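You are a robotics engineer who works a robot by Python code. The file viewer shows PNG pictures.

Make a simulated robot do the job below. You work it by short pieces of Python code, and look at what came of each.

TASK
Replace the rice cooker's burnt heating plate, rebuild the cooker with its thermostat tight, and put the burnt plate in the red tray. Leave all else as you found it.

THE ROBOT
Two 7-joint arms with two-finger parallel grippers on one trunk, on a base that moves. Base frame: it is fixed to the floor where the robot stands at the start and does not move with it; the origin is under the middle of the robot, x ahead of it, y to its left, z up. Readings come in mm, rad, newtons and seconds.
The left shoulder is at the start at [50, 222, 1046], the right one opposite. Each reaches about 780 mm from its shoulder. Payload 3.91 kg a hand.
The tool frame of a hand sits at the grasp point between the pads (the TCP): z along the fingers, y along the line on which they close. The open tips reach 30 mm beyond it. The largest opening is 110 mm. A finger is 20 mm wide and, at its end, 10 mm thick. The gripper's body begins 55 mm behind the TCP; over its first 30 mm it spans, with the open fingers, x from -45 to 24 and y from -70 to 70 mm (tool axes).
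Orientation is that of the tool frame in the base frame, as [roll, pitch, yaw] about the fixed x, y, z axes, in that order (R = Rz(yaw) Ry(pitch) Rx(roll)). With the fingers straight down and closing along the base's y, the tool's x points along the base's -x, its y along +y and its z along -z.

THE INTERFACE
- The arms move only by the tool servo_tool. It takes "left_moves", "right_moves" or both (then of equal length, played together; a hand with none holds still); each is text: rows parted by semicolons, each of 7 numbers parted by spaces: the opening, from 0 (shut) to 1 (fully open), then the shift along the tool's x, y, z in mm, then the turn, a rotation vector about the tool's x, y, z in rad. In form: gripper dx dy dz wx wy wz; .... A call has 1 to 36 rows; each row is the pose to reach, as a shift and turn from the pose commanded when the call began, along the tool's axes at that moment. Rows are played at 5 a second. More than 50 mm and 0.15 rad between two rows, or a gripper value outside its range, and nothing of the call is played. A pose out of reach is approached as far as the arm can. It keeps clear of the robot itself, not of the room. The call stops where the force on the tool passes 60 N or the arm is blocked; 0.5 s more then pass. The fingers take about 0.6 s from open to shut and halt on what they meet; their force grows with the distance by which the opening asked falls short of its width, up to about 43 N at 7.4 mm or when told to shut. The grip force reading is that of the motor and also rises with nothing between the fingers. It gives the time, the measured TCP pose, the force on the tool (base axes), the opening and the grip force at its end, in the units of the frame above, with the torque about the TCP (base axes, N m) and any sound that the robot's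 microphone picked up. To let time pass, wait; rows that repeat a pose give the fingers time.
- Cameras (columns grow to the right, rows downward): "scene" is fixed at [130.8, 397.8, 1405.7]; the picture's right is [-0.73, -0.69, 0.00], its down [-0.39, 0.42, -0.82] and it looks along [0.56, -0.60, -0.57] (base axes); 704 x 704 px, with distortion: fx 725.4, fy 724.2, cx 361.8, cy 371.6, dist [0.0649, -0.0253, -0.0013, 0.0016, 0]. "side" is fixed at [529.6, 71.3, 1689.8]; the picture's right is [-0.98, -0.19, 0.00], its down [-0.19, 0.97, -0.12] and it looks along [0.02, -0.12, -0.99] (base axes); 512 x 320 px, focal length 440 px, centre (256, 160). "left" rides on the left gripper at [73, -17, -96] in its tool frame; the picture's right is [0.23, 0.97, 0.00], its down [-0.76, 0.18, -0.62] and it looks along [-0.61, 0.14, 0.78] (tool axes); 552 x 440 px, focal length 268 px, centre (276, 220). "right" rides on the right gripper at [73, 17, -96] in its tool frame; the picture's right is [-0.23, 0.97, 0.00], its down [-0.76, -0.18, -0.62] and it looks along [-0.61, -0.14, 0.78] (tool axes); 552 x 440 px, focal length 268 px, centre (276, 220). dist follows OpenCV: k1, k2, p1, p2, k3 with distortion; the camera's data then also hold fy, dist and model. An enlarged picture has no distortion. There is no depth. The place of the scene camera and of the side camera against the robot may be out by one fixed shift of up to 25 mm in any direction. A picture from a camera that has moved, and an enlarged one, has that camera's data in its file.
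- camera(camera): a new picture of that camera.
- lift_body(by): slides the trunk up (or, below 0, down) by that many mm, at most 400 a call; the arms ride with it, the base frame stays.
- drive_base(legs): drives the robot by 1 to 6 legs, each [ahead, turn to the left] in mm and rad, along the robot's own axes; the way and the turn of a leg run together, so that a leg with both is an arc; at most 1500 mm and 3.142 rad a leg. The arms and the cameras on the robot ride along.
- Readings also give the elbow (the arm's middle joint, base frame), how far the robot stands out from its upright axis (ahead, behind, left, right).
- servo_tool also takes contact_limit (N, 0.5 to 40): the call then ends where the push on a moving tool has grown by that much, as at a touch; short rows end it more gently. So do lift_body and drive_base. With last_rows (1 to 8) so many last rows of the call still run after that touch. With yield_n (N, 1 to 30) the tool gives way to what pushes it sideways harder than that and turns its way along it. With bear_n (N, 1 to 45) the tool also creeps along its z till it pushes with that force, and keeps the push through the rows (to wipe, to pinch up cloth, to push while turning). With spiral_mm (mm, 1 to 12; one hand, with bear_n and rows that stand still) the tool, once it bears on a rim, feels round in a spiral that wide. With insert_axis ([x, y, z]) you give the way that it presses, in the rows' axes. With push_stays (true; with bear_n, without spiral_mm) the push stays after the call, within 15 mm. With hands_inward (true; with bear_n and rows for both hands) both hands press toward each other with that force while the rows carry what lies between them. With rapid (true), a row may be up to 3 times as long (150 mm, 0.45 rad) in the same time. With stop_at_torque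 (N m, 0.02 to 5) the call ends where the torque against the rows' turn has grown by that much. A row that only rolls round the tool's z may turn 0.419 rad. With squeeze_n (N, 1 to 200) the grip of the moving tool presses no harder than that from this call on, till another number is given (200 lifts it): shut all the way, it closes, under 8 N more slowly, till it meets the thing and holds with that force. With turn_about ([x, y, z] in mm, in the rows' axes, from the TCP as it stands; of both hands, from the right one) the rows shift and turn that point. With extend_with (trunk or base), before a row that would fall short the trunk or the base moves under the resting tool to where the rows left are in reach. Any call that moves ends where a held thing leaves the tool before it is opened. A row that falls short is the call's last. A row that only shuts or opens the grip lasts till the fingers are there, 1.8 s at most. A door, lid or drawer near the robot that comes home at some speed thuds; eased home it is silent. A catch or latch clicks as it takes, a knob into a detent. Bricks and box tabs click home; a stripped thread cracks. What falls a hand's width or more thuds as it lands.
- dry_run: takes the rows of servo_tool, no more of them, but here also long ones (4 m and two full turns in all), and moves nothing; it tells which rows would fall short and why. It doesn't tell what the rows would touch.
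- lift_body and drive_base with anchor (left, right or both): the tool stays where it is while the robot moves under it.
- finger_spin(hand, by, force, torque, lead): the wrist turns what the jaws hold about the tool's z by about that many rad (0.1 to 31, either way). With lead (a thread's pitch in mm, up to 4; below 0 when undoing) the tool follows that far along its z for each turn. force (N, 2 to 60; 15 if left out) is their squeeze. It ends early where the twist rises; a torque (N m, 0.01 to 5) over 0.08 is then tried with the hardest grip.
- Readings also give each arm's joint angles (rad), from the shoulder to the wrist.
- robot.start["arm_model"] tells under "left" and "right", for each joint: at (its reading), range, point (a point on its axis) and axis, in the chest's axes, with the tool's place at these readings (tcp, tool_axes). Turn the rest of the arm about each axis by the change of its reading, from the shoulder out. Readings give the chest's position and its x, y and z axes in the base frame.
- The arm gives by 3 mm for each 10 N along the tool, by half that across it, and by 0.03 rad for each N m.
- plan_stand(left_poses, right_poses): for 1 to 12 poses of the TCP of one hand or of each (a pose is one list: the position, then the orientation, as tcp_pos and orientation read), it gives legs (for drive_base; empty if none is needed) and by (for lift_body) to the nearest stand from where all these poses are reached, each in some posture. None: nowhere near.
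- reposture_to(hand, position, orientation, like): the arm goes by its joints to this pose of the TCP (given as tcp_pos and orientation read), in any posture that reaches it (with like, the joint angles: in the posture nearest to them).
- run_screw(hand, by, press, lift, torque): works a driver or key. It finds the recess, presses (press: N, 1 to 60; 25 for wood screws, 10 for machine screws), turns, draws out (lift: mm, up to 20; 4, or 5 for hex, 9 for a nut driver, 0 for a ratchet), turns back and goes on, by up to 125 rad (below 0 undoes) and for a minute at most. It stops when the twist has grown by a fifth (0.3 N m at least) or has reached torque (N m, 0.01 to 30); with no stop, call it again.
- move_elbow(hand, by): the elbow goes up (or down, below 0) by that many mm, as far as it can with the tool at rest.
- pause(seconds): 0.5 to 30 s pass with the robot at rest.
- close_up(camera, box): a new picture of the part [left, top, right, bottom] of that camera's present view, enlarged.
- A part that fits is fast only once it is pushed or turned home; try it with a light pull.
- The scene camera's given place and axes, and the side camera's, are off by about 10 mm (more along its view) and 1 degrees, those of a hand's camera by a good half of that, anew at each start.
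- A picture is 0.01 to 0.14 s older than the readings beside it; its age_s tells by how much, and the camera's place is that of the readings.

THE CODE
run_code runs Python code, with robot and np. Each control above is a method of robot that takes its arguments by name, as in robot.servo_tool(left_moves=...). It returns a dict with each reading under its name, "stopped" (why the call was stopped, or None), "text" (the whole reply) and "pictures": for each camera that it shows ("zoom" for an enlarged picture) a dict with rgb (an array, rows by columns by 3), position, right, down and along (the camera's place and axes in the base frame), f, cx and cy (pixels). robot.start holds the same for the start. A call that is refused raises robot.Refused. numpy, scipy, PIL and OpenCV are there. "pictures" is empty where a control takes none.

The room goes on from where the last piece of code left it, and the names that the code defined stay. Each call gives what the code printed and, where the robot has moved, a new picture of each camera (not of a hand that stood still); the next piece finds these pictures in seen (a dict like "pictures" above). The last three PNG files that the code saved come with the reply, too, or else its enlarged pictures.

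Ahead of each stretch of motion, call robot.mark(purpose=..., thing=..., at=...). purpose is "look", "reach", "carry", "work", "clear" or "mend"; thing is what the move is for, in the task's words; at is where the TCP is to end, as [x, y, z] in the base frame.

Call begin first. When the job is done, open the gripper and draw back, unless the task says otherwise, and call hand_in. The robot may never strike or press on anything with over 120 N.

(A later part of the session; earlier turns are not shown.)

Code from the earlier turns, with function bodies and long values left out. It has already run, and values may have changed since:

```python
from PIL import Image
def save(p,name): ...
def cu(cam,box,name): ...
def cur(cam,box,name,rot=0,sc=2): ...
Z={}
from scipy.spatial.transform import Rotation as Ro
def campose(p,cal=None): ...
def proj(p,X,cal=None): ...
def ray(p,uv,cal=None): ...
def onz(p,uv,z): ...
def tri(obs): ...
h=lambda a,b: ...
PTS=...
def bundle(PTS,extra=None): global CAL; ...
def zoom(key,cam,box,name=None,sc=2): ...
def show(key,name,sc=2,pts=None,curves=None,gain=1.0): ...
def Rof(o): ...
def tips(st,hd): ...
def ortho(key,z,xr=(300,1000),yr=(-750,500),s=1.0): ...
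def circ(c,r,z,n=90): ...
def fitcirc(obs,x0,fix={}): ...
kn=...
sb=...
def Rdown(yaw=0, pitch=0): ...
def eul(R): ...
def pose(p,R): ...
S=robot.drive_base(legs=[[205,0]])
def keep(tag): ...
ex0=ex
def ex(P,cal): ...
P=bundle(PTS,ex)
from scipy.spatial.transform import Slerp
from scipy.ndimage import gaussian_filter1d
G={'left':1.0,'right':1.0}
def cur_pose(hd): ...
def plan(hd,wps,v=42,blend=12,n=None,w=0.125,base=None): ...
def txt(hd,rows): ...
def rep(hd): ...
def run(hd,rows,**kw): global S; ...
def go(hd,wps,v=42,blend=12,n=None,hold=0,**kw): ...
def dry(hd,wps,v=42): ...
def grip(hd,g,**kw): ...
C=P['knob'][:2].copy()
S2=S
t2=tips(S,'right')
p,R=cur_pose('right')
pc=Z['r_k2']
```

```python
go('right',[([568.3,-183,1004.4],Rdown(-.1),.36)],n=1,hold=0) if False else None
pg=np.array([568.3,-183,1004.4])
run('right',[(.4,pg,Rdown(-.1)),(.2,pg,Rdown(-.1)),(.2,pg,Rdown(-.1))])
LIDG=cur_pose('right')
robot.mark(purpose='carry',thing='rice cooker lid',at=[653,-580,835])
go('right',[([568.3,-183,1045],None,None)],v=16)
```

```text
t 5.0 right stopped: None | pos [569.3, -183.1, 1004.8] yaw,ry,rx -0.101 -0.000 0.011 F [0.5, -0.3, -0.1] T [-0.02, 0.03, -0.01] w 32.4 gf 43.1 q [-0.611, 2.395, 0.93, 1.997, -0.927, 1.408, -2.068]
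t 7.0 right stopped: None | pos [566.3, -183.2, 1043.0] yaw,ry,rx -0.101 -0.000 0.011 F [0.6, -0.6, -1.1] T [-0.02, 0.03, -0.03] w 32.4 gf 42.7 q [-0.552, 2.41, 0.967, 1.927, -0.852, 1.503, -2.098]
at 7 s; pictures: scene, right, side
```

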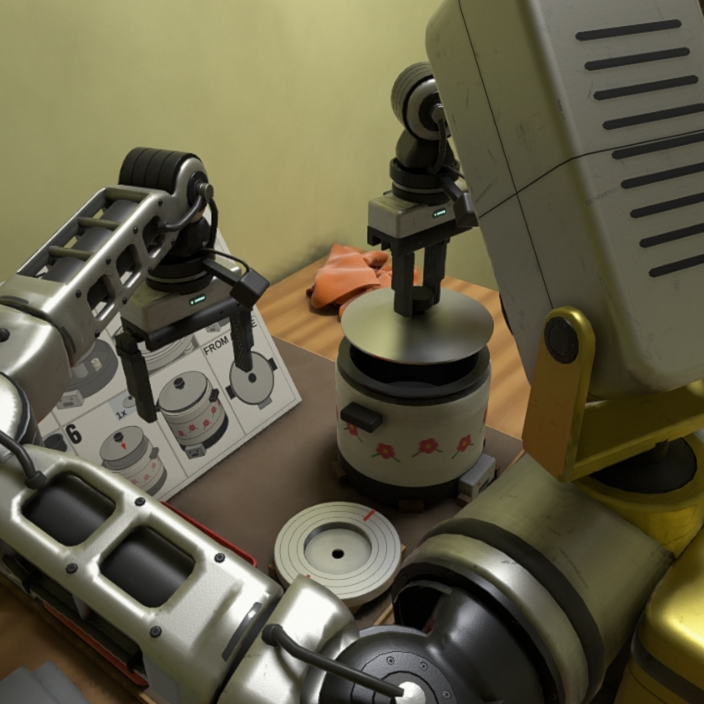

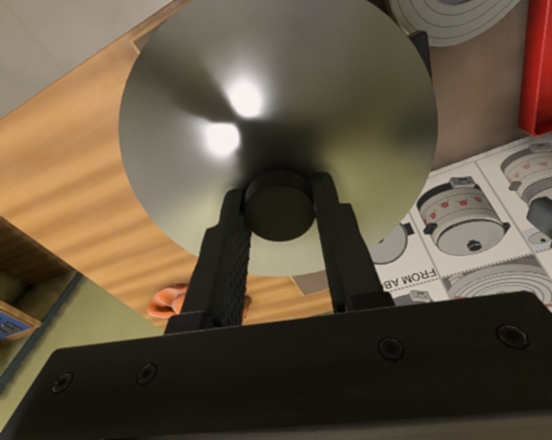

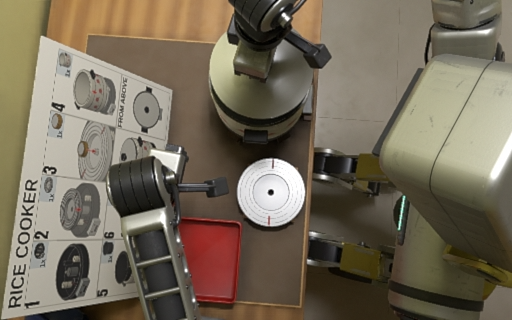

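```python
AM=robot.start['arm_model']
def fk(hd,q,full=False):
    m=AM[hd]; R=np.eye(3); t=np.zeros(3); pts=[]
    for i in range(7):
        a=np.array(m['axis'][i]);a/=np.linalg.norm(a); pt=np.array(m['point'][i]); pts.append(R@pt+t)
        Ri=Ro.from_rotvec(a*(q[i]-m['at'][i])).as_matrix(); t=t+R@(pt-Ri@pt); R=R@Ri
    p=R@np.array(m['tcp'])+t; RR=R@np.array(m['tool_axes']).T
    return (p,RR,pts) if full else (p,RR)
def ang(R): return Ro.from_matrix(R@np.diag([-1.,1,-1])).as_euler('zyx')
def meas(hd): return np.array(S[hd+'_tcp_pos'],float),Rof(S[hd+'_orientation'])
EST={hd:[meas(hd)[0],fk(hd,S[hd+'_joint angles'])[1],1] for hd in('left','right')}
LOG=[]
CH=np.array([203.,0,1046])
def cur_pose(hd): return EST[hd][0].copy(),Ro.from_matrix(EST[hd][1]).as_matrix()
def upd(hd,target=None):
    pm,Rm=meas(hd); Rf=fk(hd,S[hd+'_joint angles'])[1]
    if target is None or S['stopped'] or np.linalg.norm(pm-target[0])>5: EST[hd]=[pm,Rf,1]
    else:
        n=min(EST[hd][2]+1,4); EST[hd]=[target[0]+(pm-target[0])/n, target[1]@Ro.from_rotvec(Ro.from_matrix(target[1].T@Rf).as_rotvec()*.5).as_matrix(),n]
def rep(hd):
    pf,Rf=fk(hd,S[hd+'_joint angles']); LOG.append((hd,{k:v for k,v in S.items() if k!='pictures'}))
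    print('t',S['clock'],hd,'stopped:',S['stopped'],'| pos',S[hd+'_tcp_pos'],'ang %.3f %.3f %.3f'%tuple(ang(meas(hd)[1])),'| fk',pf+CH,'%.3f %.3f %.3f'%tuple(ang(Rf)),'\n   F',S[hd+'_wrist_force'],'T',S[hd+'_torque'],'w',S[hd+'_width'],'gf',S[hd+'_finger_force'],'q',S[hd+'_joint angles'],'chest',S['chest position'])
    std=('clock','left_','right_','trunk travel','robot x','stands out','chest')
    for l in S['text'].split('\n'):
        if not l.startswith(std) or 'mean' in l: print('   >>',l)
def run(hd,rows,**kw):
    global S
    S=robot.servo_tool(**{hd+'_moves':txt(hd,rows)},**kw); G[hd]=rows[-1][0]; upd(hd,rows[-1][1:]); rep(hd); return S
for st in (S2,S):
    pf,Rf=fk('right',st['right_joint angles']); print(pf+CH,['%.3f'%a for a in ang(Rf)],st['right_tcp_pos'],st['chest position'])
go('right',[([622,-440,1045],Rdown(-.8),None),([653,-578,950],Rdown(-1.1),None),([653,-578,848],None,None)],blend=25)
go('right',[([653,-578,818],None,None)],v=5,contact_limit=4)
```

```text
[ 568.2 -180.5 1004.6] ['-0.101', '-0.001', '-0.003'] [567.7, -181.0, 1004.4] [202.7, -0.6, 1046.4]
[ 566.4 -183.  1043.4] ['-0.102', '0.000', '0.008'] [566.3, -183.2, 1043.0] [202.7, -0.7, 1046.4]
t 9.5 right stopped: stopped in row 11 (right hand): the held thing left the tool; the commanded pose is now the measured one | pos [645.0, -536.3, 980.4] ang -1.004 -0.006 0.001 | fk [ 645.5 -536.7  979.8] -1.005 -0.006 0.000 
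   F [-0.5, -0.4, 1.2] T [0.0, 0.0, -0.01] w 22.2 gf 0.1 q [-0.682, 2.072, 0.585, 1.122, -1.157, 1.592, -2.279] chest [202.6, -0.4, 1047.1]
   >> right joints allow a turn about the tool's z of: [5.585, -0.698]
   >> heard: thud
   >> stopped in row 11 (right hand): the held thing left the tool; the commanded pose is now the measured one
t 17.0 right stopped: None | pos [653.3, -579.6, 818.8] ang -1.004 -0.007 0.001 | fk [ 653.6 -578.7  818.4] -1.003 -0.008 -0.001 
   F [-0.7, 0.8, 1.2] T [0.07, -0.01, 0.02] w 22.2 gf 0.6 q [-1.08, 2.1, 0.457, 0.972, -0.946, 1.183, -2.471] chest [202.6, -0.5, 1047.0]
   >> right joints allow a turn about the tool's z of: [5.934, -0.524]
at 17 s; pictures: scene, right, side
```

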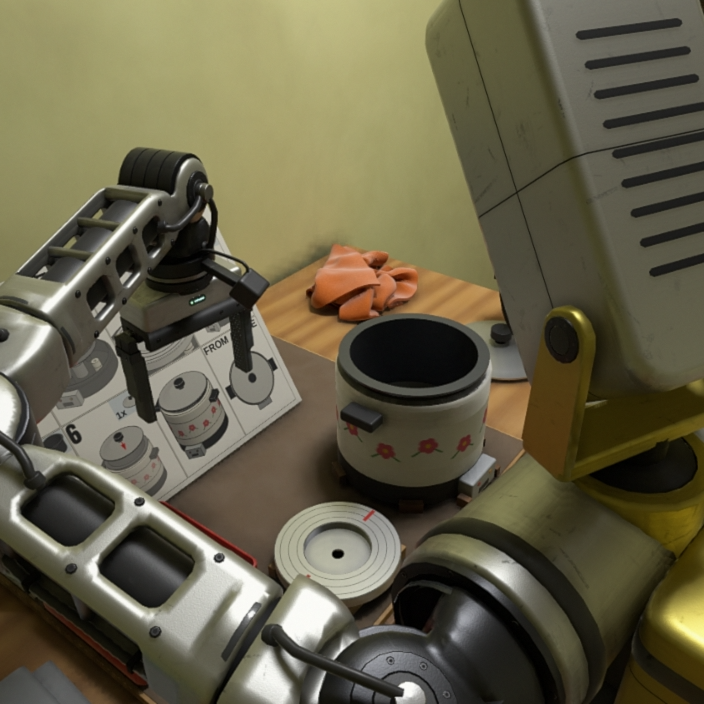

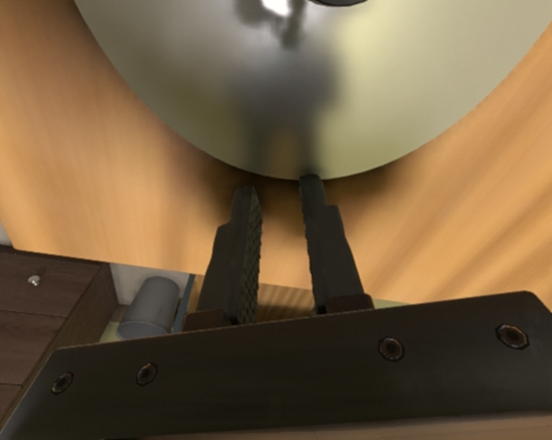

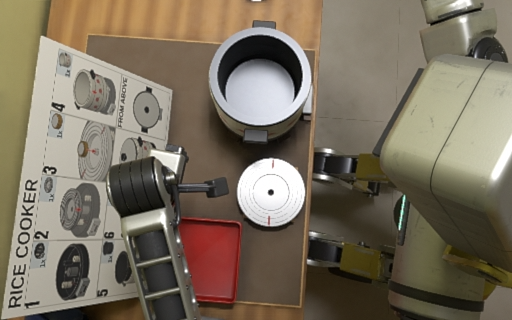

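```python
keep('3')
def run(hd,rows,ok=False,**kw):
    global S
    S=robot.servo_tool(**{hd+'_moves':txt(hd,rows)},**kw); G[hd]=rows[-1][0]; upd(hd,rows[-1][1:]); rep(hd)
    if S['stopped'] and not (ok and 'left the tool' not in S['stopped']): raise RuntimeError('stopped: '+S['stopped'])
    return S
zoom('sc_lid3','scene',[450,300,550,400]); show('sc_lid3','a.png',1,gain=1.4)
zoom('r_lid3','right',[170,0,450,224]); show('r_lid3','b.png',2,pts=tips(S,'right'),gain=1.4)
zoom('sc_pot3','scene',[325,300,505,440]); show('sc_pot3','c.png',1.5,gain=1.8)
obs=[('right3',u) for u in [(76,2),(110,66),(165,130),(225,168),(300,180),(390,166),(460,124),(520,62),(548,22)]]
for z in (780,784,788,792): print(fitcirc(obs,[600,-500,z,86],{2:z}))
obs=[('right2',u) for u in [(119,130),(140,205),(280,276),(437,130),(420,190),(140,50),(410,42)]]
print(fitcirc(obs,[568,-183,957,86],{2:957}))
```

```text
(array([ 637.1, -486.1,  780. ,   92.4]), 1.07)
(array([ 636.7, -486.8,  784. ,   89.5]), 1.04)
(array([ 636.4, -487.4,  788. ,   86.7]), 1.0)
(array([ 636. , -488. ,  792. ,   83.8]), 0.97)
(array([ 568.2, -181.2,  957. ,   87.2]), 0.55)
at 17 s; pictures: a.png, b.png, c.png
```

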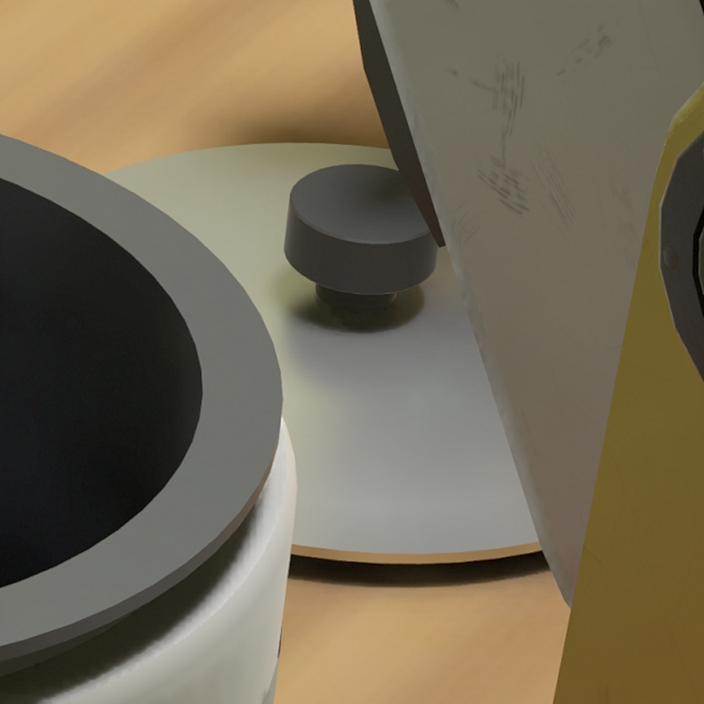

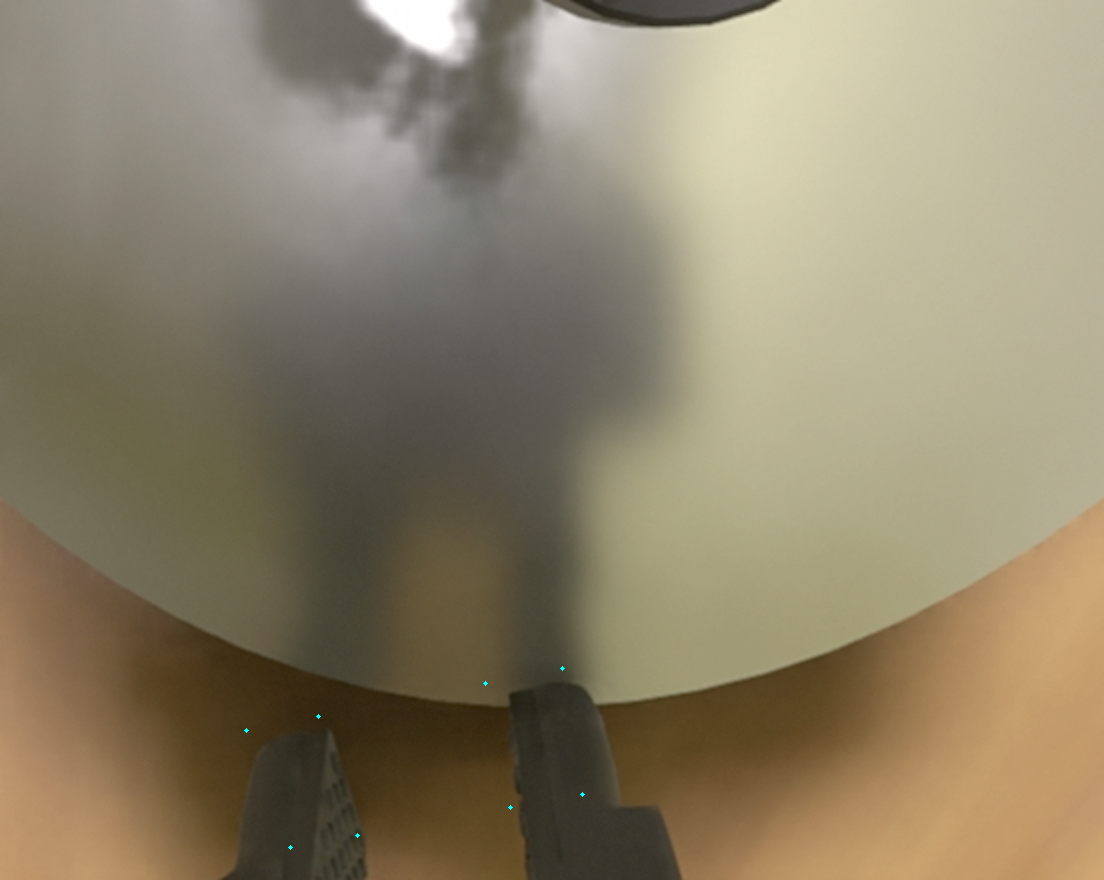

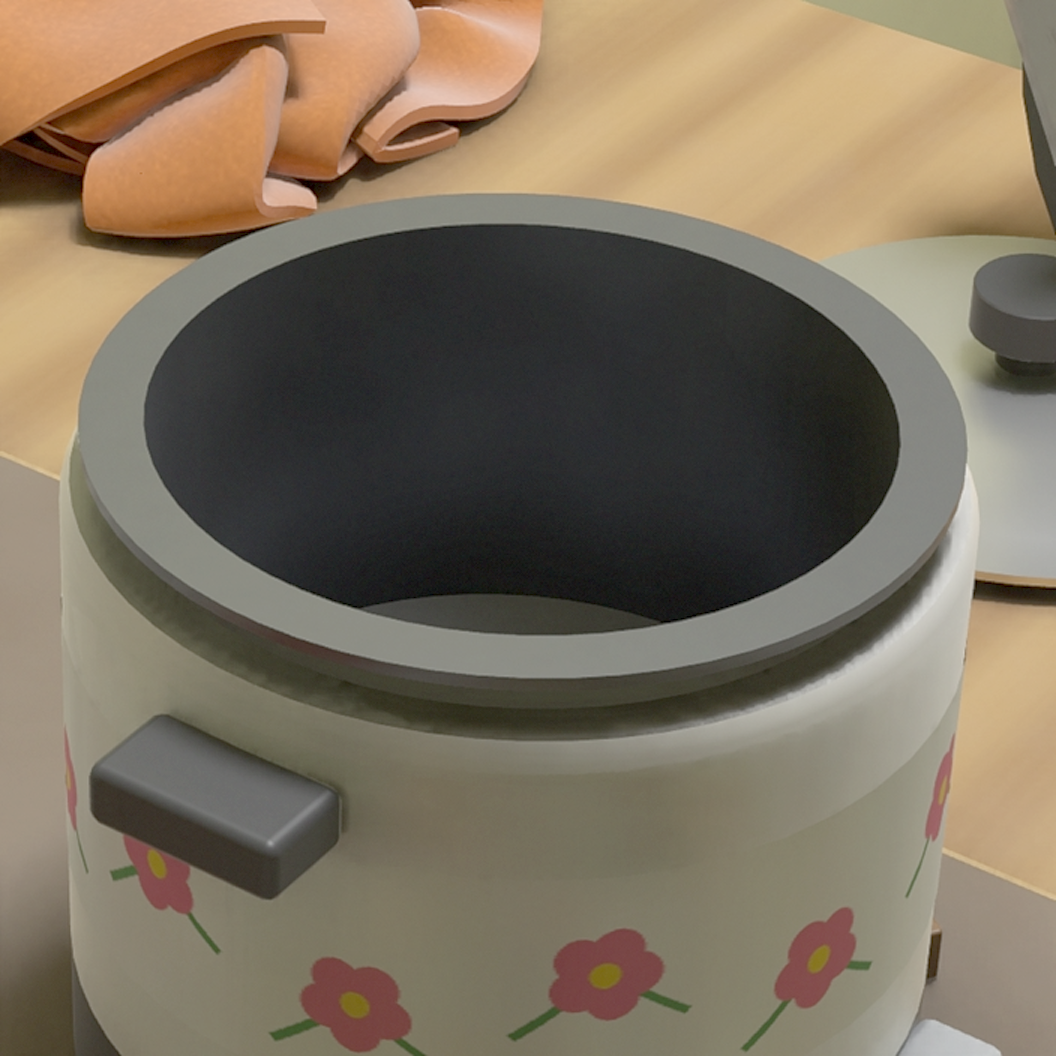

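```python
MOUNT={'right':(np.array([73.04,17.05,-96]),np.array([[-.2273,.9738,0],[-.762,-.1779,-.6226],[-.6063,-.1415,.7825]]).T),
       'left':(np.array([73.04,-17.05,-96]),np.array([[.2273,.9738,0],[-.762,.1779,-.6226],[-.6063,.1415,.7825]]).T)}
def best(hd,st,ch=None):
    pf,Rf=fk(hd,st[hd+'_joint angles']); ch=CH if ch is None else ch
    return .6*(pf+ch)+.4*np.array(st[hd+'_tcp_pos']),Ro.from_matrix(Rf).as_matrix()
def fixcam(p,st,ch=None):
    hd=p['cam']
    if hd not in MOUNT: return
    t,R=best(hd,st,ch); p['tool']=(t,R); p['w']=st[hd+'_width']
    p['position']=t+R@MOUNT[hd][0]; A=R@MOUNT[hd][1]; p['right'],p['down'],p['along']=A.T
CH=np.array([202.7,-.5,1046.5])
S0=robot.start; S1={'left_joint angles':S0['left_joint angles'],'right_joint angles':S0['right_joint angles'],'left_tcp_pos':[665.6,49.6,998.7],'right_tcp_pos':[573.5,-280.5,1066.8],'left_width':110,'right_width':110}
for k in ('l_plate','r_cook','left0','right0','r_corner'): fixcam(Z[k],S0,np.array([.5,-.4,1045.6]))
for k in ('r_knob','r_h','r_back','l_sheet','left1','right1'): fixcam(Z[k],S1)
for k in ('r_k2','right2'): fixcam(Z[k],S2)
for k in ('r_lid3','right3'): fixcam(Z[k],S)
def zoom(key,cam,box,name=None,sc=2,**kw):
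    r=robot.close_up(camera=cam,box=[int(b) for b in box]); p=r['pictures']['zoom']; p['cam']=cam; fixcam(p,S); Z[key]=p
    if name: show(key,name,sc,**kw)
    return p
def keep(tag):
    for k,p in seen.items(): p['cam']=k; fixcam(p,S); Z[k+tag]=p
def fc(key,sx,sy,d=.85,src=None):
    t,R=Z[src or key]['tool']; return t+R@np.array([sx*10,sy*(Z[src or key]['w']/2+d),30])
zoom('l_f1','left',[110,120,210,200],'a.png',1,gain=1.6);zoom('l_f2','left',[335,160,435,240],'b.png',1,gain=1.6)
Image.fromarray(np.hstack([np.array(Image.open(n)) for n in('a.png','b.png')])).save('a.png')
for k in('l_f1','l_f2'): print(k,[proj(Z[k],fc(k,sx,sy)) for sx in(1,-1) for sy in (-1,1)])
zoom('sd_pot3','side',[160,10,368,150],'b.png')
```

```text
l_f1 [array([285.9, 110.5]), array([1424.6,  353.1]), array([291.9, 301.3]), array([1344.8,  507. ])]
l_f2 [array([-951.6, -109.5]), array([187.1, 133.1]), array([-945.6,   81.3]), array([107.3, 287. ])]
at 17 s; pictures: a.png, b.png
```

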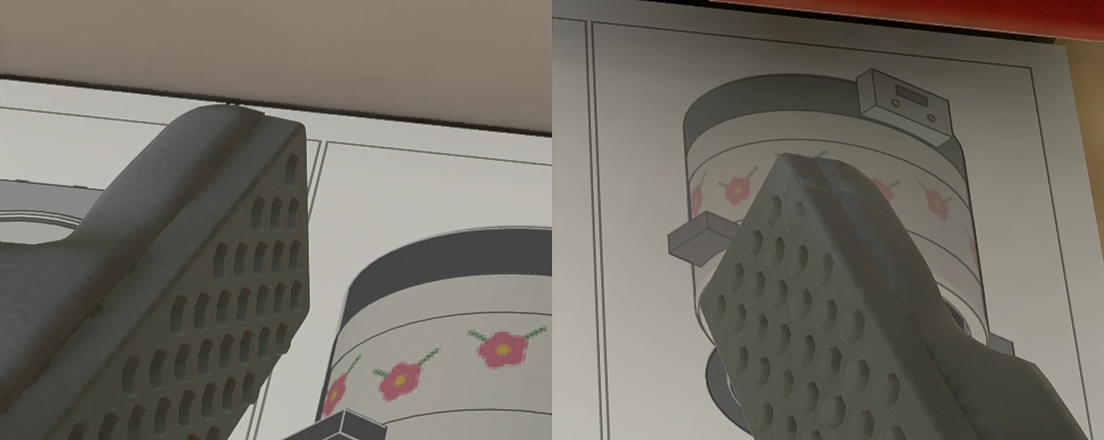

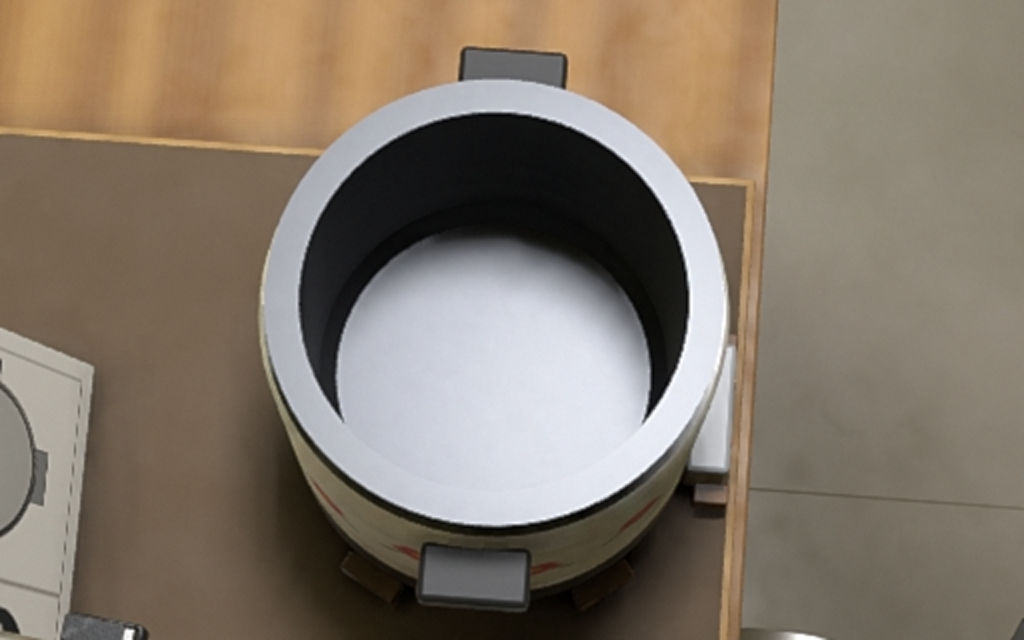

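```python
KNOWN=[('sc_rf',fc('right0',-1,-1),(400,299),3),('sc_rf',fc('right0',1,-1),(497,331),3),('sc_lf',fc('left0',-1,-1),(511,261),3),('sc_lf',fc('left0',1,-1),(581,303),3),
('sc_k2',fc('r_k2',1,-1),(763/1.5,543/1.5),3),('sc_k2',fc('r_k2',1,1),(377/1.5,734/1.5),3),
('r_k2',fc('r_k2',1,-1),h(279,380),1),('r_k2',fc('r_k2',-1,-1),h(333,509),1),('r_k2',fc('r_k2',1,1),h(802,276),1),
('r_lid3',fc('r_lid3',1,-1),h(330,728),1),('r_lid3',fc('r_lid3',1,1),h(508,690),1),('r_cook',fc('r_cook',1,1),h(595,166),1),('r_cook',fc('r_cook',-1,1),h(590,312),1),('r_h',fc('r_h',1,1),h(992,816),1),
('l_f1',fc('l_f1',1,-1),(306,122),2),('l_f1',fc('l_f1',-1,-1),(310,312),2),('l_f2',fc('l_f2',1,1),(779-552,151),2),('l_f2',fc('l_f2',-1,1),(697-552,302),2)]
PTS['knob']=PTS['knob'][:3]+[('r_k2',tuple(proj(Z['r_k2'],np.array([*C,993.3]))*0+np.array([541.5,475])/2))]
P=bundle(PTS,ex)
for k,o in PTS.items(): print(k,*tri(o))
for k,X,uv,s in KNOWN: print(k,proj(Z[k],X)-np.array(uv),end='; ')
print()
kn2=kn+[('r_k2',h(*u)) for u in [(377,490),(706,490),(541,357),(541,617)]]+[('r_knob',h(*u)) for u in [(695,252),(878,440),(460,841),(268,660),(770,690)]]
print('knob',fitcirc(kn2,[568,-183,990,17]))
t15=lambda a,b:(a/1.5,b/1.5)
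po=[('sd_pot3',h(*u)) for u in [(500,79),(264,305),(726,300),(495,527)]]+[('sc_pot3',t15(*u)) for u in [(78,420),(500,193),(968,452),(530,679),(200,588),(850,615)]]
pi=[('sd_pot3',h(*u)) for u in [(497,113),(299,303),(690,303),(345,424),(645,421)]]+[('sc_pot3',t15(*u)) for u in [(144,415),(510,224),(900,440),(520,635)]]
print('pot rim outer',fitcirc(po,[568,-183,955,89]),'inner',fitcirc(pi,[568,-183,955,75]))
pb=[('sd_pot3',h(*u)) for u in [(336,375),(651,380),(380,268),(435,236),(615,275)]]+[('sc_pot3',t15(*u)) for u in [(365,608),(490,594),(660,622)]]
print('pot floor',fitcirc(pb,[568,-183,860,68]))
print('shell bottom',fitcirc(sb,[568,-183,820,93]))
obs=[('right3',u) for u in [(76,2),(110,66),(165,130),(225,168),(300,180),(390,166),(460,124),(520,62),(548,22)]]+[('sc_lid3',u) for u in [(295,143),(390,554),(130,166)]]
print('lid',fitcirc(obs,[636,-488,788,86]))
for z in (822,824,826,828): print(onz(Z['sc_lid3'],(365,203),z))
```

```text
scene [ 19.6 -10.7   2.2] [ 0.7 -0.1 -0. ]
side [ 9.3 -9.4 -8. ] [ 0.6 -0.4 -0.1]
left [1.9 0.6 0.5] [-0.  -0.  -0.1]
right [-2.2 -8.   3.4] [-0.3  0.1 -0.4]
cost 69.17060376336265
hole [508.4   6.2 807.7] [0.3, 0.5, 0.5, 0.8]
Ao [516.5 -59.2 819.1] [0.4, 0.4, 0.6, 0.6]
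Ai [514.2 -40.6 819.2] [0.3, 0.1, 0.3, 0.2]
Bi [502.8  53.5 820. ] [0.1, 0.1, 0.2]
Bo [500.6  72.  819.2] [0.5, 0.2, 0.7]
matFR [ 471.9 -312.1  790.4] [0.4, 0.2, 0.4]
ledR [ 458.9 -182.7  813.7] [0.1, 0.1]
ledY [ 462.1 -210.3  814. ] [0.1, 0.1]
flR [ 483.4 -217.2  884.6] [0.3, 0.3]
knob [ 567.6 -181.9  991.7] [0.8, 0.6, 0.6, 1.8]
hR1 [ 561.5 -297.1  926.2] [0.2, 0.5, 0.6]
hR2 [ 602.6 -292.3  925.2] [0.2, 0.1, 0.3]
matFL [408.3 217.4 788.3] [0.1, 0.1]
tabC [ 507.4 -688.2  777.1] [0.3, 0.3]
matBR [ 961.8 -253.1  791.5] [0.1, 0.1]
sh1 [ 756.2 -157.5  802.1] [0.3, 0.2, 0.4]
sh2 [ 753.4 -166.4  796.9] [0.1, 0.1, 0.2]
sh3 [ 789.6 -147.6  862.4] [0.2, 0.2]
sh4 [ 780.5 -148.8  847.9] [0.1, 0.1]
sc_rf [-2.5  0.7]; sc_rf [-3.6  2.1]; sc_lf [-1.2 -2.3]; sc_lf [-1.  -1.7]; sc_k2 [ 3.1 -2.7]; sc_k2 [ 3.  -4.1]; r_k2 [ 0.4 -2. ]; r_k2 [1.5 0.6]; r_k2 [-0.8 -0.9]; r_lid3 [-1.1 -1. ]; r_lid3 [0.4 0.3]; r_cook [0.1 0.8]; r_cook [-0.7  3.7]; r_h [-0.2 -0.9]; l_f1 [ 0.3 -1.4]; l_f1 [0.7 2.1]; l_f2 [ 1.3 -2.1]; l_f2 [-1.4  2.2]; 
knob (array([ 567.9, -182. ,  992.6,   16.9]), 0.24)
pot rim outer (array([ 567.5, -182.1,  954.6,   88.4]), 0.55) inner (array([ 568. , -182.1,  954.5,   74.9]), 0.24)
pot floor (array([ 567.1, -178.9,  866. ,   67.2]), 0.74)
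shell bottom (array([ 569.2, -183.8,  824.4,   93.5]), 0.87)
lid (array([ 634.1, -487. ,  788.4,   85.9]), 1.07)
[ 636.9 -488.4  822. ]
[ 635.2 -485.5  824. ]
[ 633.4 -482.5  826. ]
[ 631.7 -479.6  828. ]
at 17 s; pictures: none, as the robot has not moved
```

```python
PTS['knob'][3]=('r_k2',h(541.5,500))
P=bundle(PTS,ex)
print('knob',fitcirc(kn2,[568,-183,990,17]),'\npot rim outer',fitcirc(po,[568,-183,955,89]),'inner',fitcirc(pi,[568,-183,955,75]))
print('lid',fitcirc(obs,[636,-488,788,86]),onz(Z['sc_lid3'],(365,203),824))
robot.mark(purpose='mend',thing='rice cooker lid',at=[635,-486,835])
go('right',[([653,-579,872],None,.4),([635,-486,875],Rdown(-.95),.52),([635,-486,835],None,None)],v=30,blend=9)
zoom('r_k4','right',[160,110,400,300],'a.png',curves=[circ([635,-486],16.9,824.5)],gain=1.6)
```

```text
scene [ 20.1 -10.7   2.2] [ 0.7 -0.1  0. ]
side [ 10.5 -10.6  -8.1] [ 0.5 -0.5 -0. ]
left [2.  0.3 0.5] [-0.1 -0.1 -0.1]
right [-2.3 -8.1  3.5] [-0.3  0.1 -0.4]
cost 37.572391644954095
knob (array([ 567.9, -182. ,  992.8,   16.9]), 0.25) 
pot rim outer (array([ 567.5, -182.2,  954.8,   88.4]), 0.55) inner (array([ 568. , -182.1,  954.7,   74.9]), 0.24)
lid (array([ 634.2, -486.9,  788.6,   85.8]), 1.12) [ 635.4 -485.5  824. ]
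t 19.8 right stopped: None | pos [635.8, -486.2, 835.0] ang -0.950 -0.003 -0.002 | fk [ 636.3 -485.9  835.5] -0.948 -0.002 -0.000 
   F [0.0, -0.2, -0.3] T [0.0, -0.02, -0.02] w 56.1 gf 0.0 q [-0.782, 2.068, 0.332, 1.447, -1.124, 1.138, -2.143] chest [202.4, 0.4, 1046.0]
   >> right joints allow a turn about the tool's z of: [5.585, -0.873]
at 20 s; pictures: scene, right, side, a.png
```

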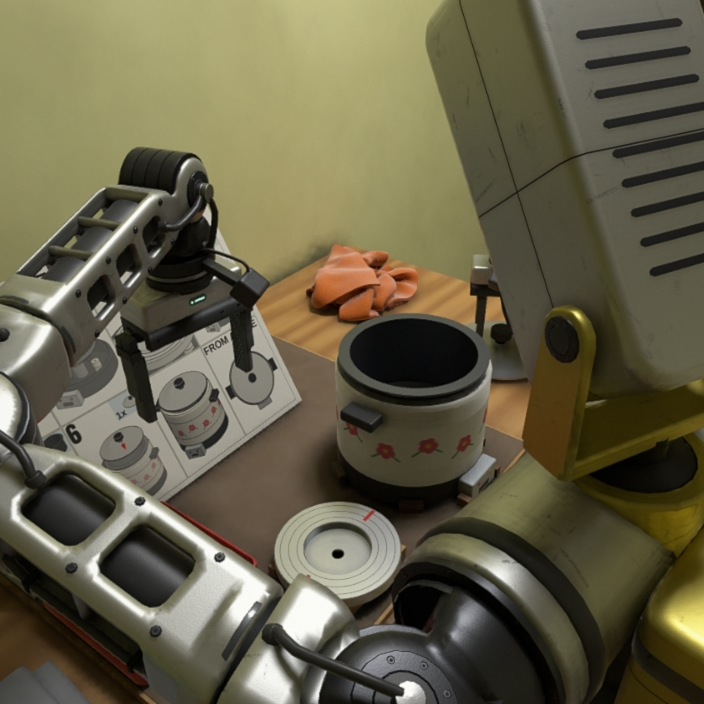

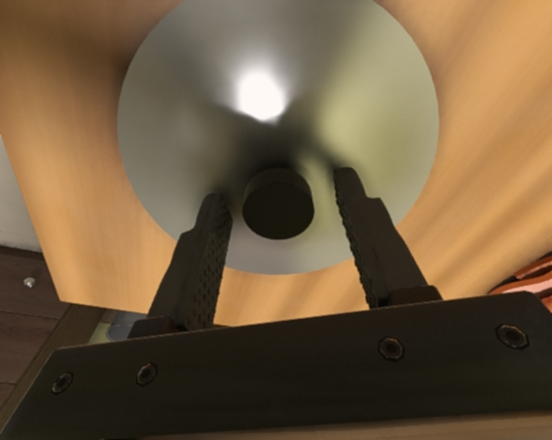

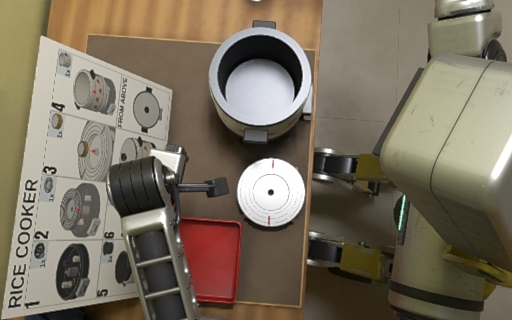

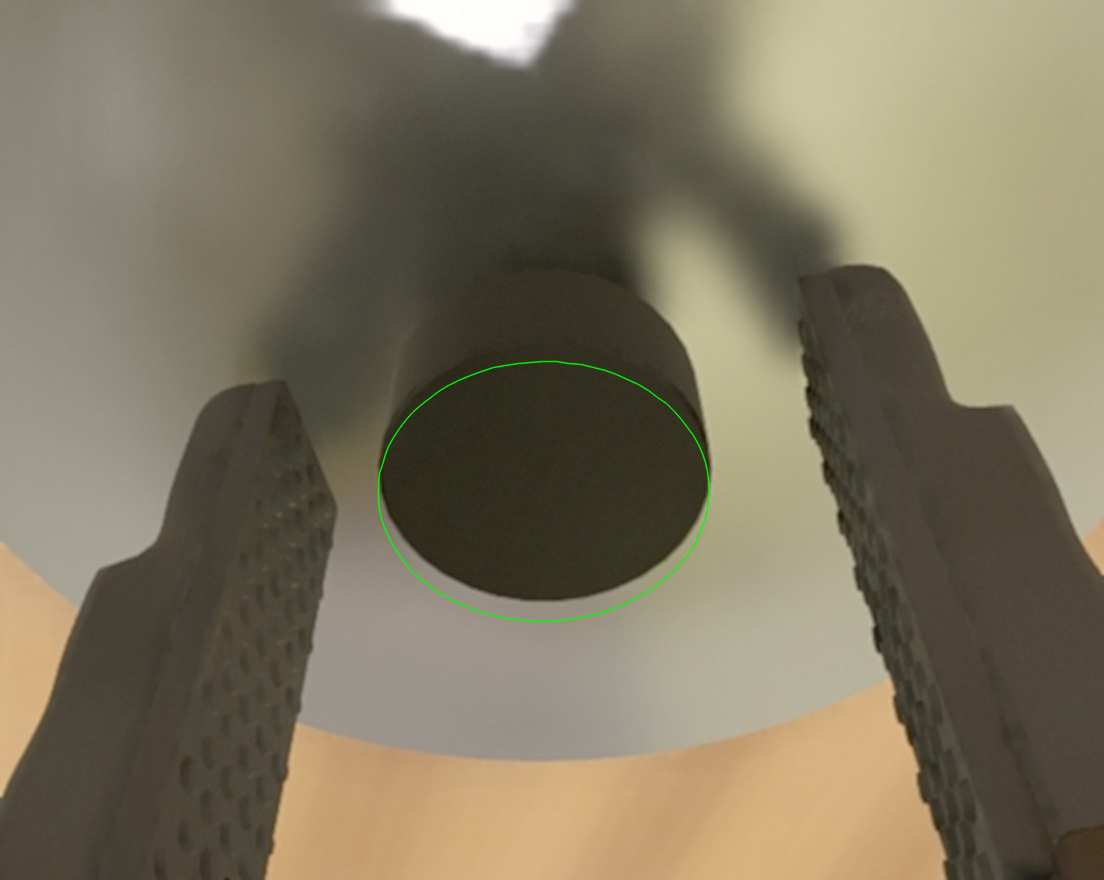

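```python
print(fitcirc([('r_k4',h(*u)) for u in [(379,470),(711,465),(545,601),(420,555),(670,553),(690,400),(400,405)]],[635,-486,824,16.9],{3:16.9}))
pg=np.array([633.6,-484.2,835]); R=Rdown(-.95)
run('right',[(.4,pg,R),(0,pg,R),(0,pg,R)])
robot.mark(purpose='mend',thing='rice cooker lid',at=[640,-582,835])
go('right',[([633.6,-484.2,850],None,None),([640,-582,850],Rdown(-1.1),None),([640,-582,839],None,None)],v=26,blend=6)
go('right',[([640,-582,831],None,None)],v=2.5,contact_limit=3,ok=True)
```

```text
(array([ 634.3, -483.9,  823.5,   16.9]), 0.09)
t 20.7 right stopped: None | pos [633.5, -483.3, 834.9] ang -0.947 0.001 -0.001 | fk [ 634.1 -483.7  835.4] -0.946 0.000 -0.001 
   F [-0.1, 0.2, 0.4] T [-0.1, -0.05, 0.01] w 32.4 gf 42.9 q [-0.771, 2.065, 0.325, 1.463, -1.131, 1.138, -2.133] chest [202.3, 0.4, 1046.0]
   >> left_mean force: [-0.35, 0.56, -0.03]
   >> right_mean force: [-0.35, 0.59, 0.26]
   >> right joints allow a turn about the tool's z of: [5.585, -0.873]
t 22.5 right stopped: None | pos [642.6, -581.6, 838.2] ang -1.099 0.004 0.000 | fk [ 640.9 -582.5  838.3] -1.099 0.003 0.001 
   F [0.2, -0.8, -1.8] T [0.01, 0.02, 0.03] w 32.4 gf 42.9 q [-0.965, 2.075, 0.389, 1.023, -0.967, 1.222, -2.368] chest [202.4, 0.3, 1046.0]
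   >> right joints allow a turn about the tool's z of: [5.76, -0.698]
t 24.1 right stopped: stopped in row 5 (right hand): the force on the tool changed by as much as was asked; the commanded pose now lies on the row's line, as far along as the tool got | pos [641.0, -581.1, 835.7] ang -1.100 0.002 0.001 | fk [ 640.1 -582.2  834.7] -1.098 0.003 0.001 
   F [-0.2, -0.2, -0.7] T [0.01, -0.07, -0.06] w 32.4 gf 43.1 q [-0.97, 2.073, 0.387, 1.028, -0.967, 1.213, -2.367] chest [202.3, 0.4, 1046.0]
   >> right joints allow a turn about the tool's z of: [5.76, -0.698]
   >> stopped in row 5 (right hand): the force on the tool changed by as much as was asked; the commanded pose now lies on the row's line, as far along as the tool got
at 24 s; pictures: scene, right, side
```

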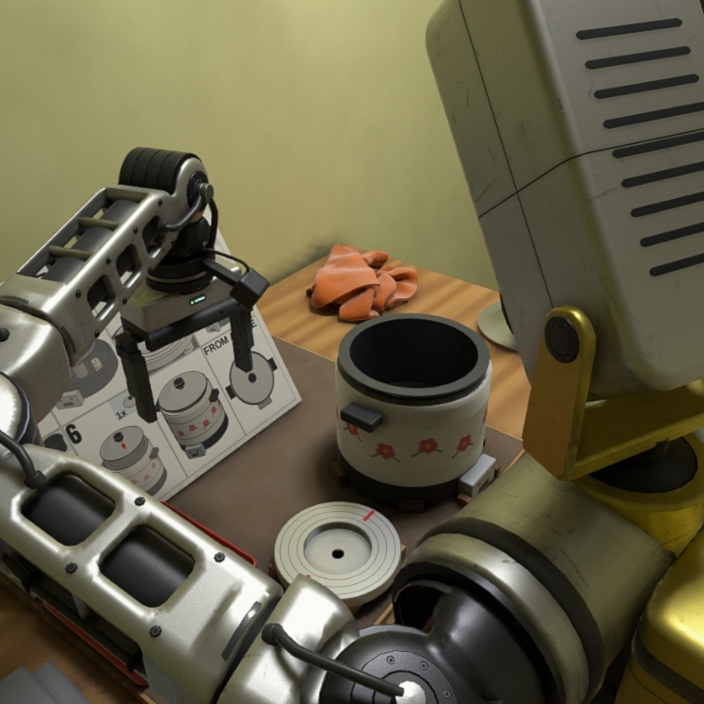

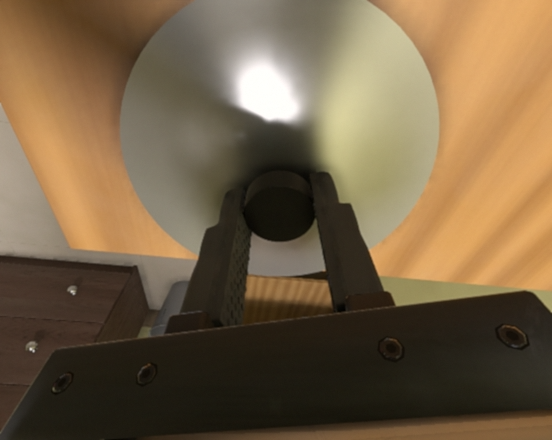

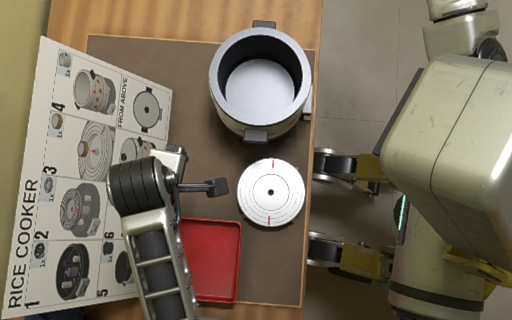

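```python
LIDP=best('right',S)
O=np.array([472,-312.]); U=np.array([np.cos(.119),np.sin(.119)]); W=np.array([U[1],-U[0]])
def uw(p): return np.array([(p[:2]-O)@U,(p[:2]-O)@W])
def xy(u,w): return O+u*U+w*W
print('cloth',[uw(onz(Z['right1'],u,780)) for u in [(172,280),(182,264),(205,257),(245,251),(265,262),(277,283)]],'lid',uw(LIDP[0]),'corner',uw(P['tabC']))
C=np.array([568,-182.4])
def rad(a): return np.array([np.cos(a),np.sin(a)])
gp=C+81.4*rad(-3*np.pi/4); RP=Rdown(-np.pi/4)
robot.mark(purpose='clear',thing='rice cooker lid',at=[640,-582,835])
grip('right',.48)
robot.mark(purpose='reach',thing='inner pot',at=[float(gp[0]),float(gp[1]),975])
go('right',[([640,-582,900],None,None),([590,-420,1015],Rdown(-.95),.35),([*gp,1025],RP,.28),([*gp,995],None,None)],blend=14)
keep('5')
zoom('r_p5','right',[170,70,420,270],'a.png',curves=[circ(C,88.4,954.7),circ(C,75,954.7)],gain=1.6)
zoom('sc_p5','scene',[420,310,520,410],'b.png',1.5,curves=[circ(C,88.4,954.7),circ(C,80,943),circ(C,90,943)],gain=1.6)
```

```text
cloth [array([396.1, 330.2]), array([358.3, 281.3]), array([355.7, 226.1]), array([366.9, 143. ]), array([409.9, 117.2]), array([482.4, 116.7])] lid [135.3 287.9] corner [ -9.6 376.5]
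t 24.6 right stopped: None | pos [641.0, -581.1, 835.7] ang -1.100 0.000 0.002 | fk [ 640.3 -582.9  834.9] -1.100 0.001 -0.001 
   F [0.1, 0.2, -0.4] T [-0.03, 0.0, -0.02] w 52.8 gf 0.1 q [-0.969, 2.072, 0.387, 1.028, -0.969, 1.211, -2.365] chest [202.3, 0.4, 1046.0]
   >> left_mean force: [0.06, -0.42, -0.24]
   >> right_mean force: [0.2, -0.15, 0.15]
   >> right joints allow a turn about the tool's z of: [5.76, -0.698]
t 27.8 right stopped: None | pos [511.8, -240.0, 993.6] ang -0.793 -0.002 0.000 | fk [ 510.7 -240.7  994.3] -0.794 0.001 -0.000 
   F [-0.2, -0.5, -0.5] T [0.02, -0.03, 0.0] w 30.8 gf 0.0 q [-0.194, 2.299, 0.508, 2.232, -0.86, 1.316, -1.518] chest [202.3, 0.4, 1046.0]
   >> right joints allow a turn about the tool's z of: [4.712, -1.571]
at 28 s; pictures: scene, right, side, a.png, b.png
```

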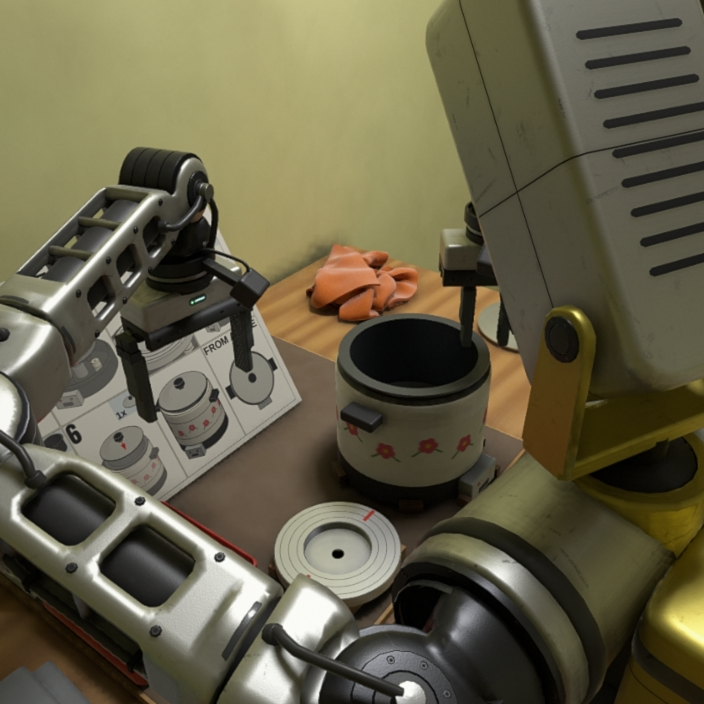

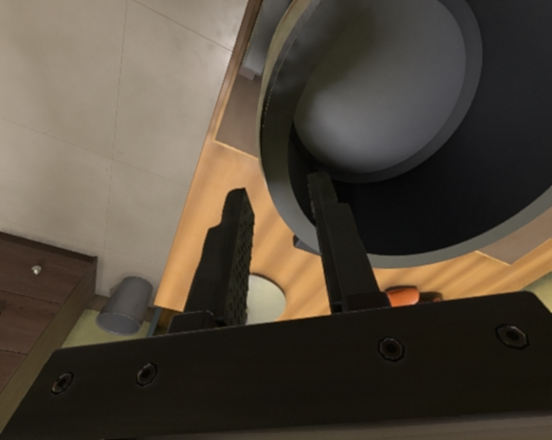

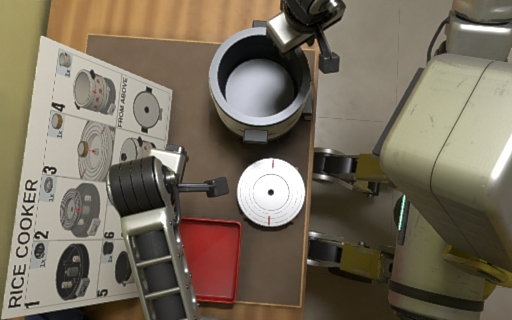

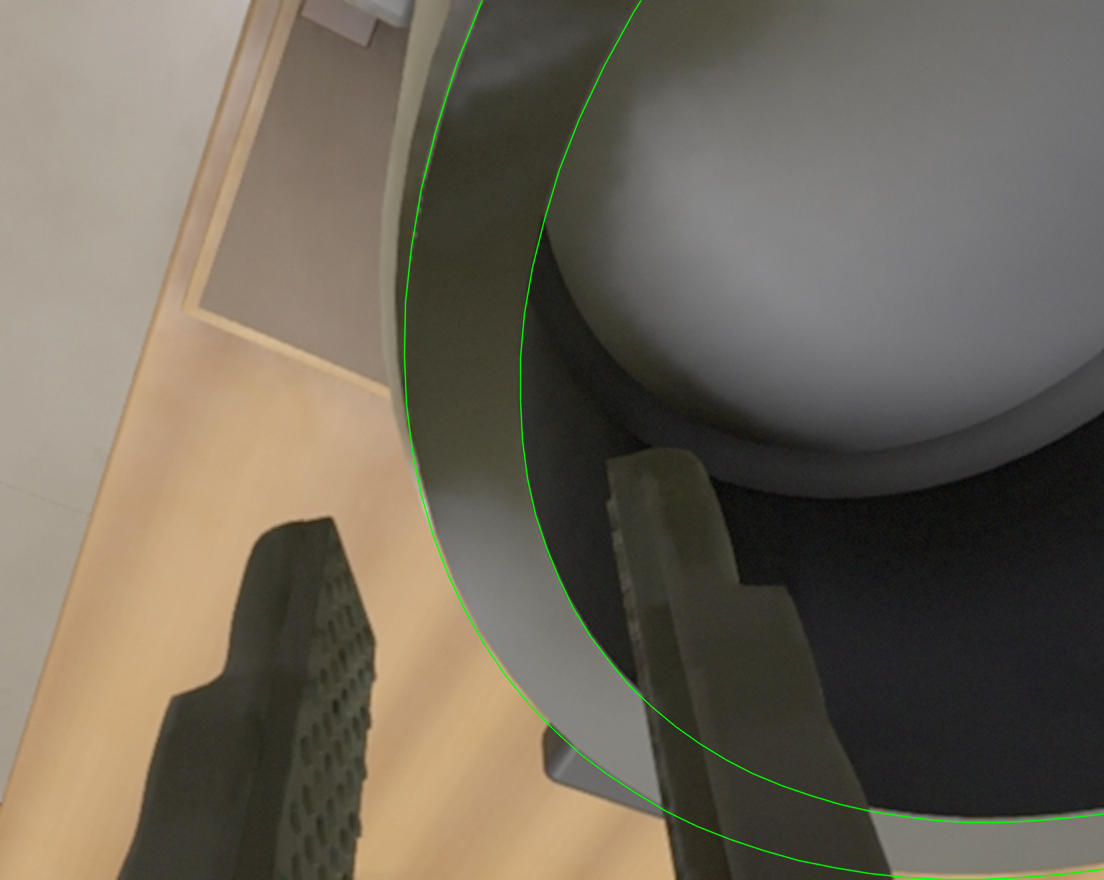

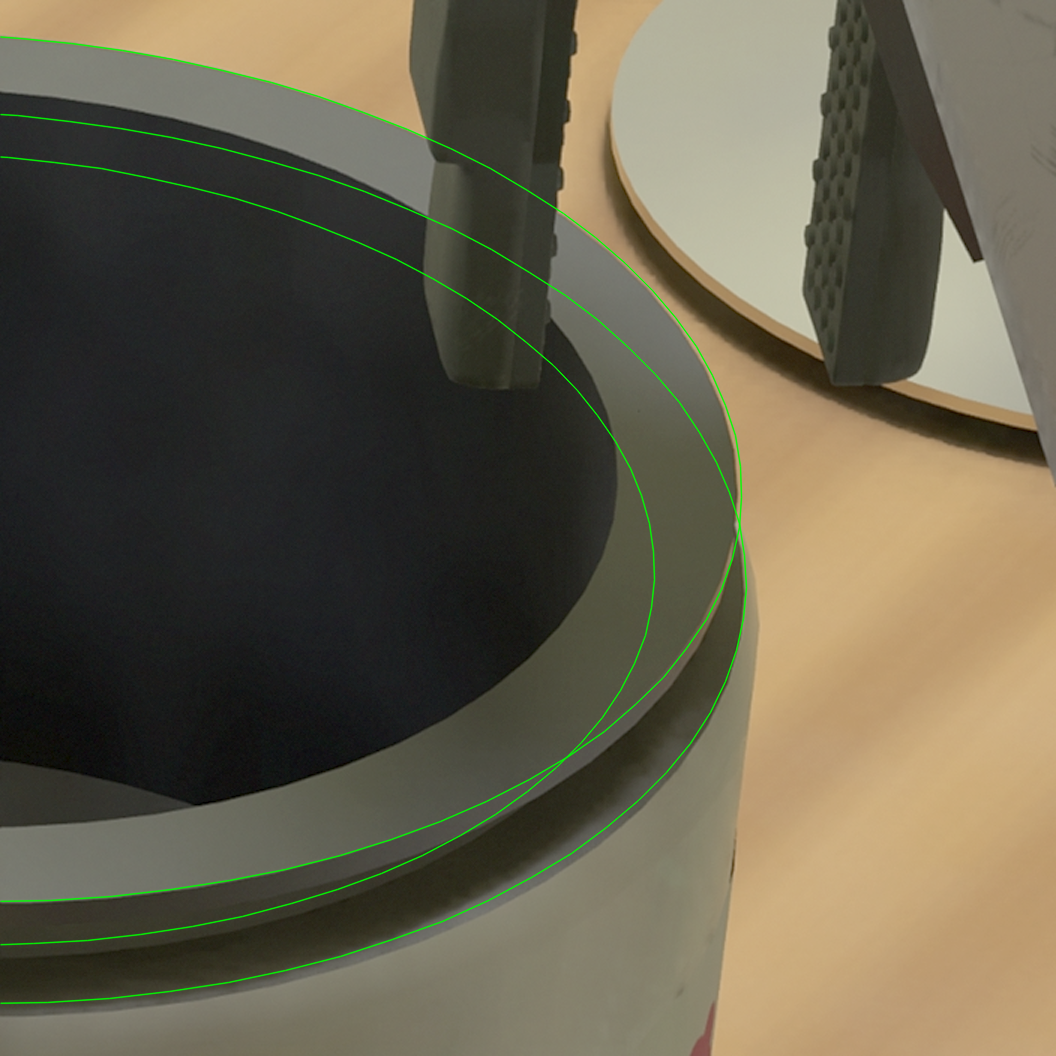

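```python
pg=np.array([*gp,973.8])
rows=plan('right',[(pg,RP,.25)],v=14); run('right',rows+[(.25,pg,RP)])
grip('right',0)
POTG=best('right',S)
robot.mark(purpose='carry',thing='inner pot',at=[706,-430,890])
go('right',[(pg+[0,0,25],RP,None)],v=8,contact_limit=15)
zoom('sc_p6','scene',[325,280,505,420],'a.png',1.5,curves=[circ(C,88.4,954.7+25)],gain=1.6)
```

```text
t 28.9 right stopped: None | pos [511.4, -239.6, 973.0] ang -0.787 0.003 0.001 | fk [ 510.8 -240.8  973.8] -0.785 0.001 0.002 
   F [0.1, -0.3, 0.6] T [0.03, -0.01, -0.02] w 27.9 gf 0.0 q [-0.23, 2.292, 0.483, 2.267, -0.911, 1.258, -1.504] chest [202.3, 0.4, 1046.0]
   >> right joints allow a turn about the tool's z of: [4.712, -1.571]
t 29.5 right stopped: None | pos [511.3, -239.5, 973.0] ang -0.783 -0.001 -0.000 | fk [ 511.2 -241.   974.1] -0.785 -0.001 0.001 
   F [0.2, 1.3, 0.6] T [0.08, -0.07, 0.07] w 13.6 gf 43.0 q [-0.229, 2.292, 0.483, 2.267, -0.913, 1.258, -1.504] chest [202.3, 0.4, 1046.0]
   >> left_mean force: [0.24, -0.11, 0.21]
   >> right_mean force: [-0.46, 0.41, 0.12]
   >> right joints allow a turn about the tool's z of: [4.712, -1.571]
t 31.1 right stopped: None | pos [511.2, -240.3, 999.2] ang -0.784 0.004 -0.001 | fk [ 510.3 -241.4  999.5] -0.782 0.004 -0.002 
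   F [1.2, -0.5, -2.5] T [-0.09, 0.11, 0.03] w 13.5 gf 42.6 q [-0.188, 2.297, 0.517, 2.222, -0.85, 1.337, -1.534] chest [202.5, 0.4, 1046.0]
   >> right joints allow a turn about the tool's z of: [4.712, -1.571]
at 31 s; pictures: scene, right, side, a.png
```

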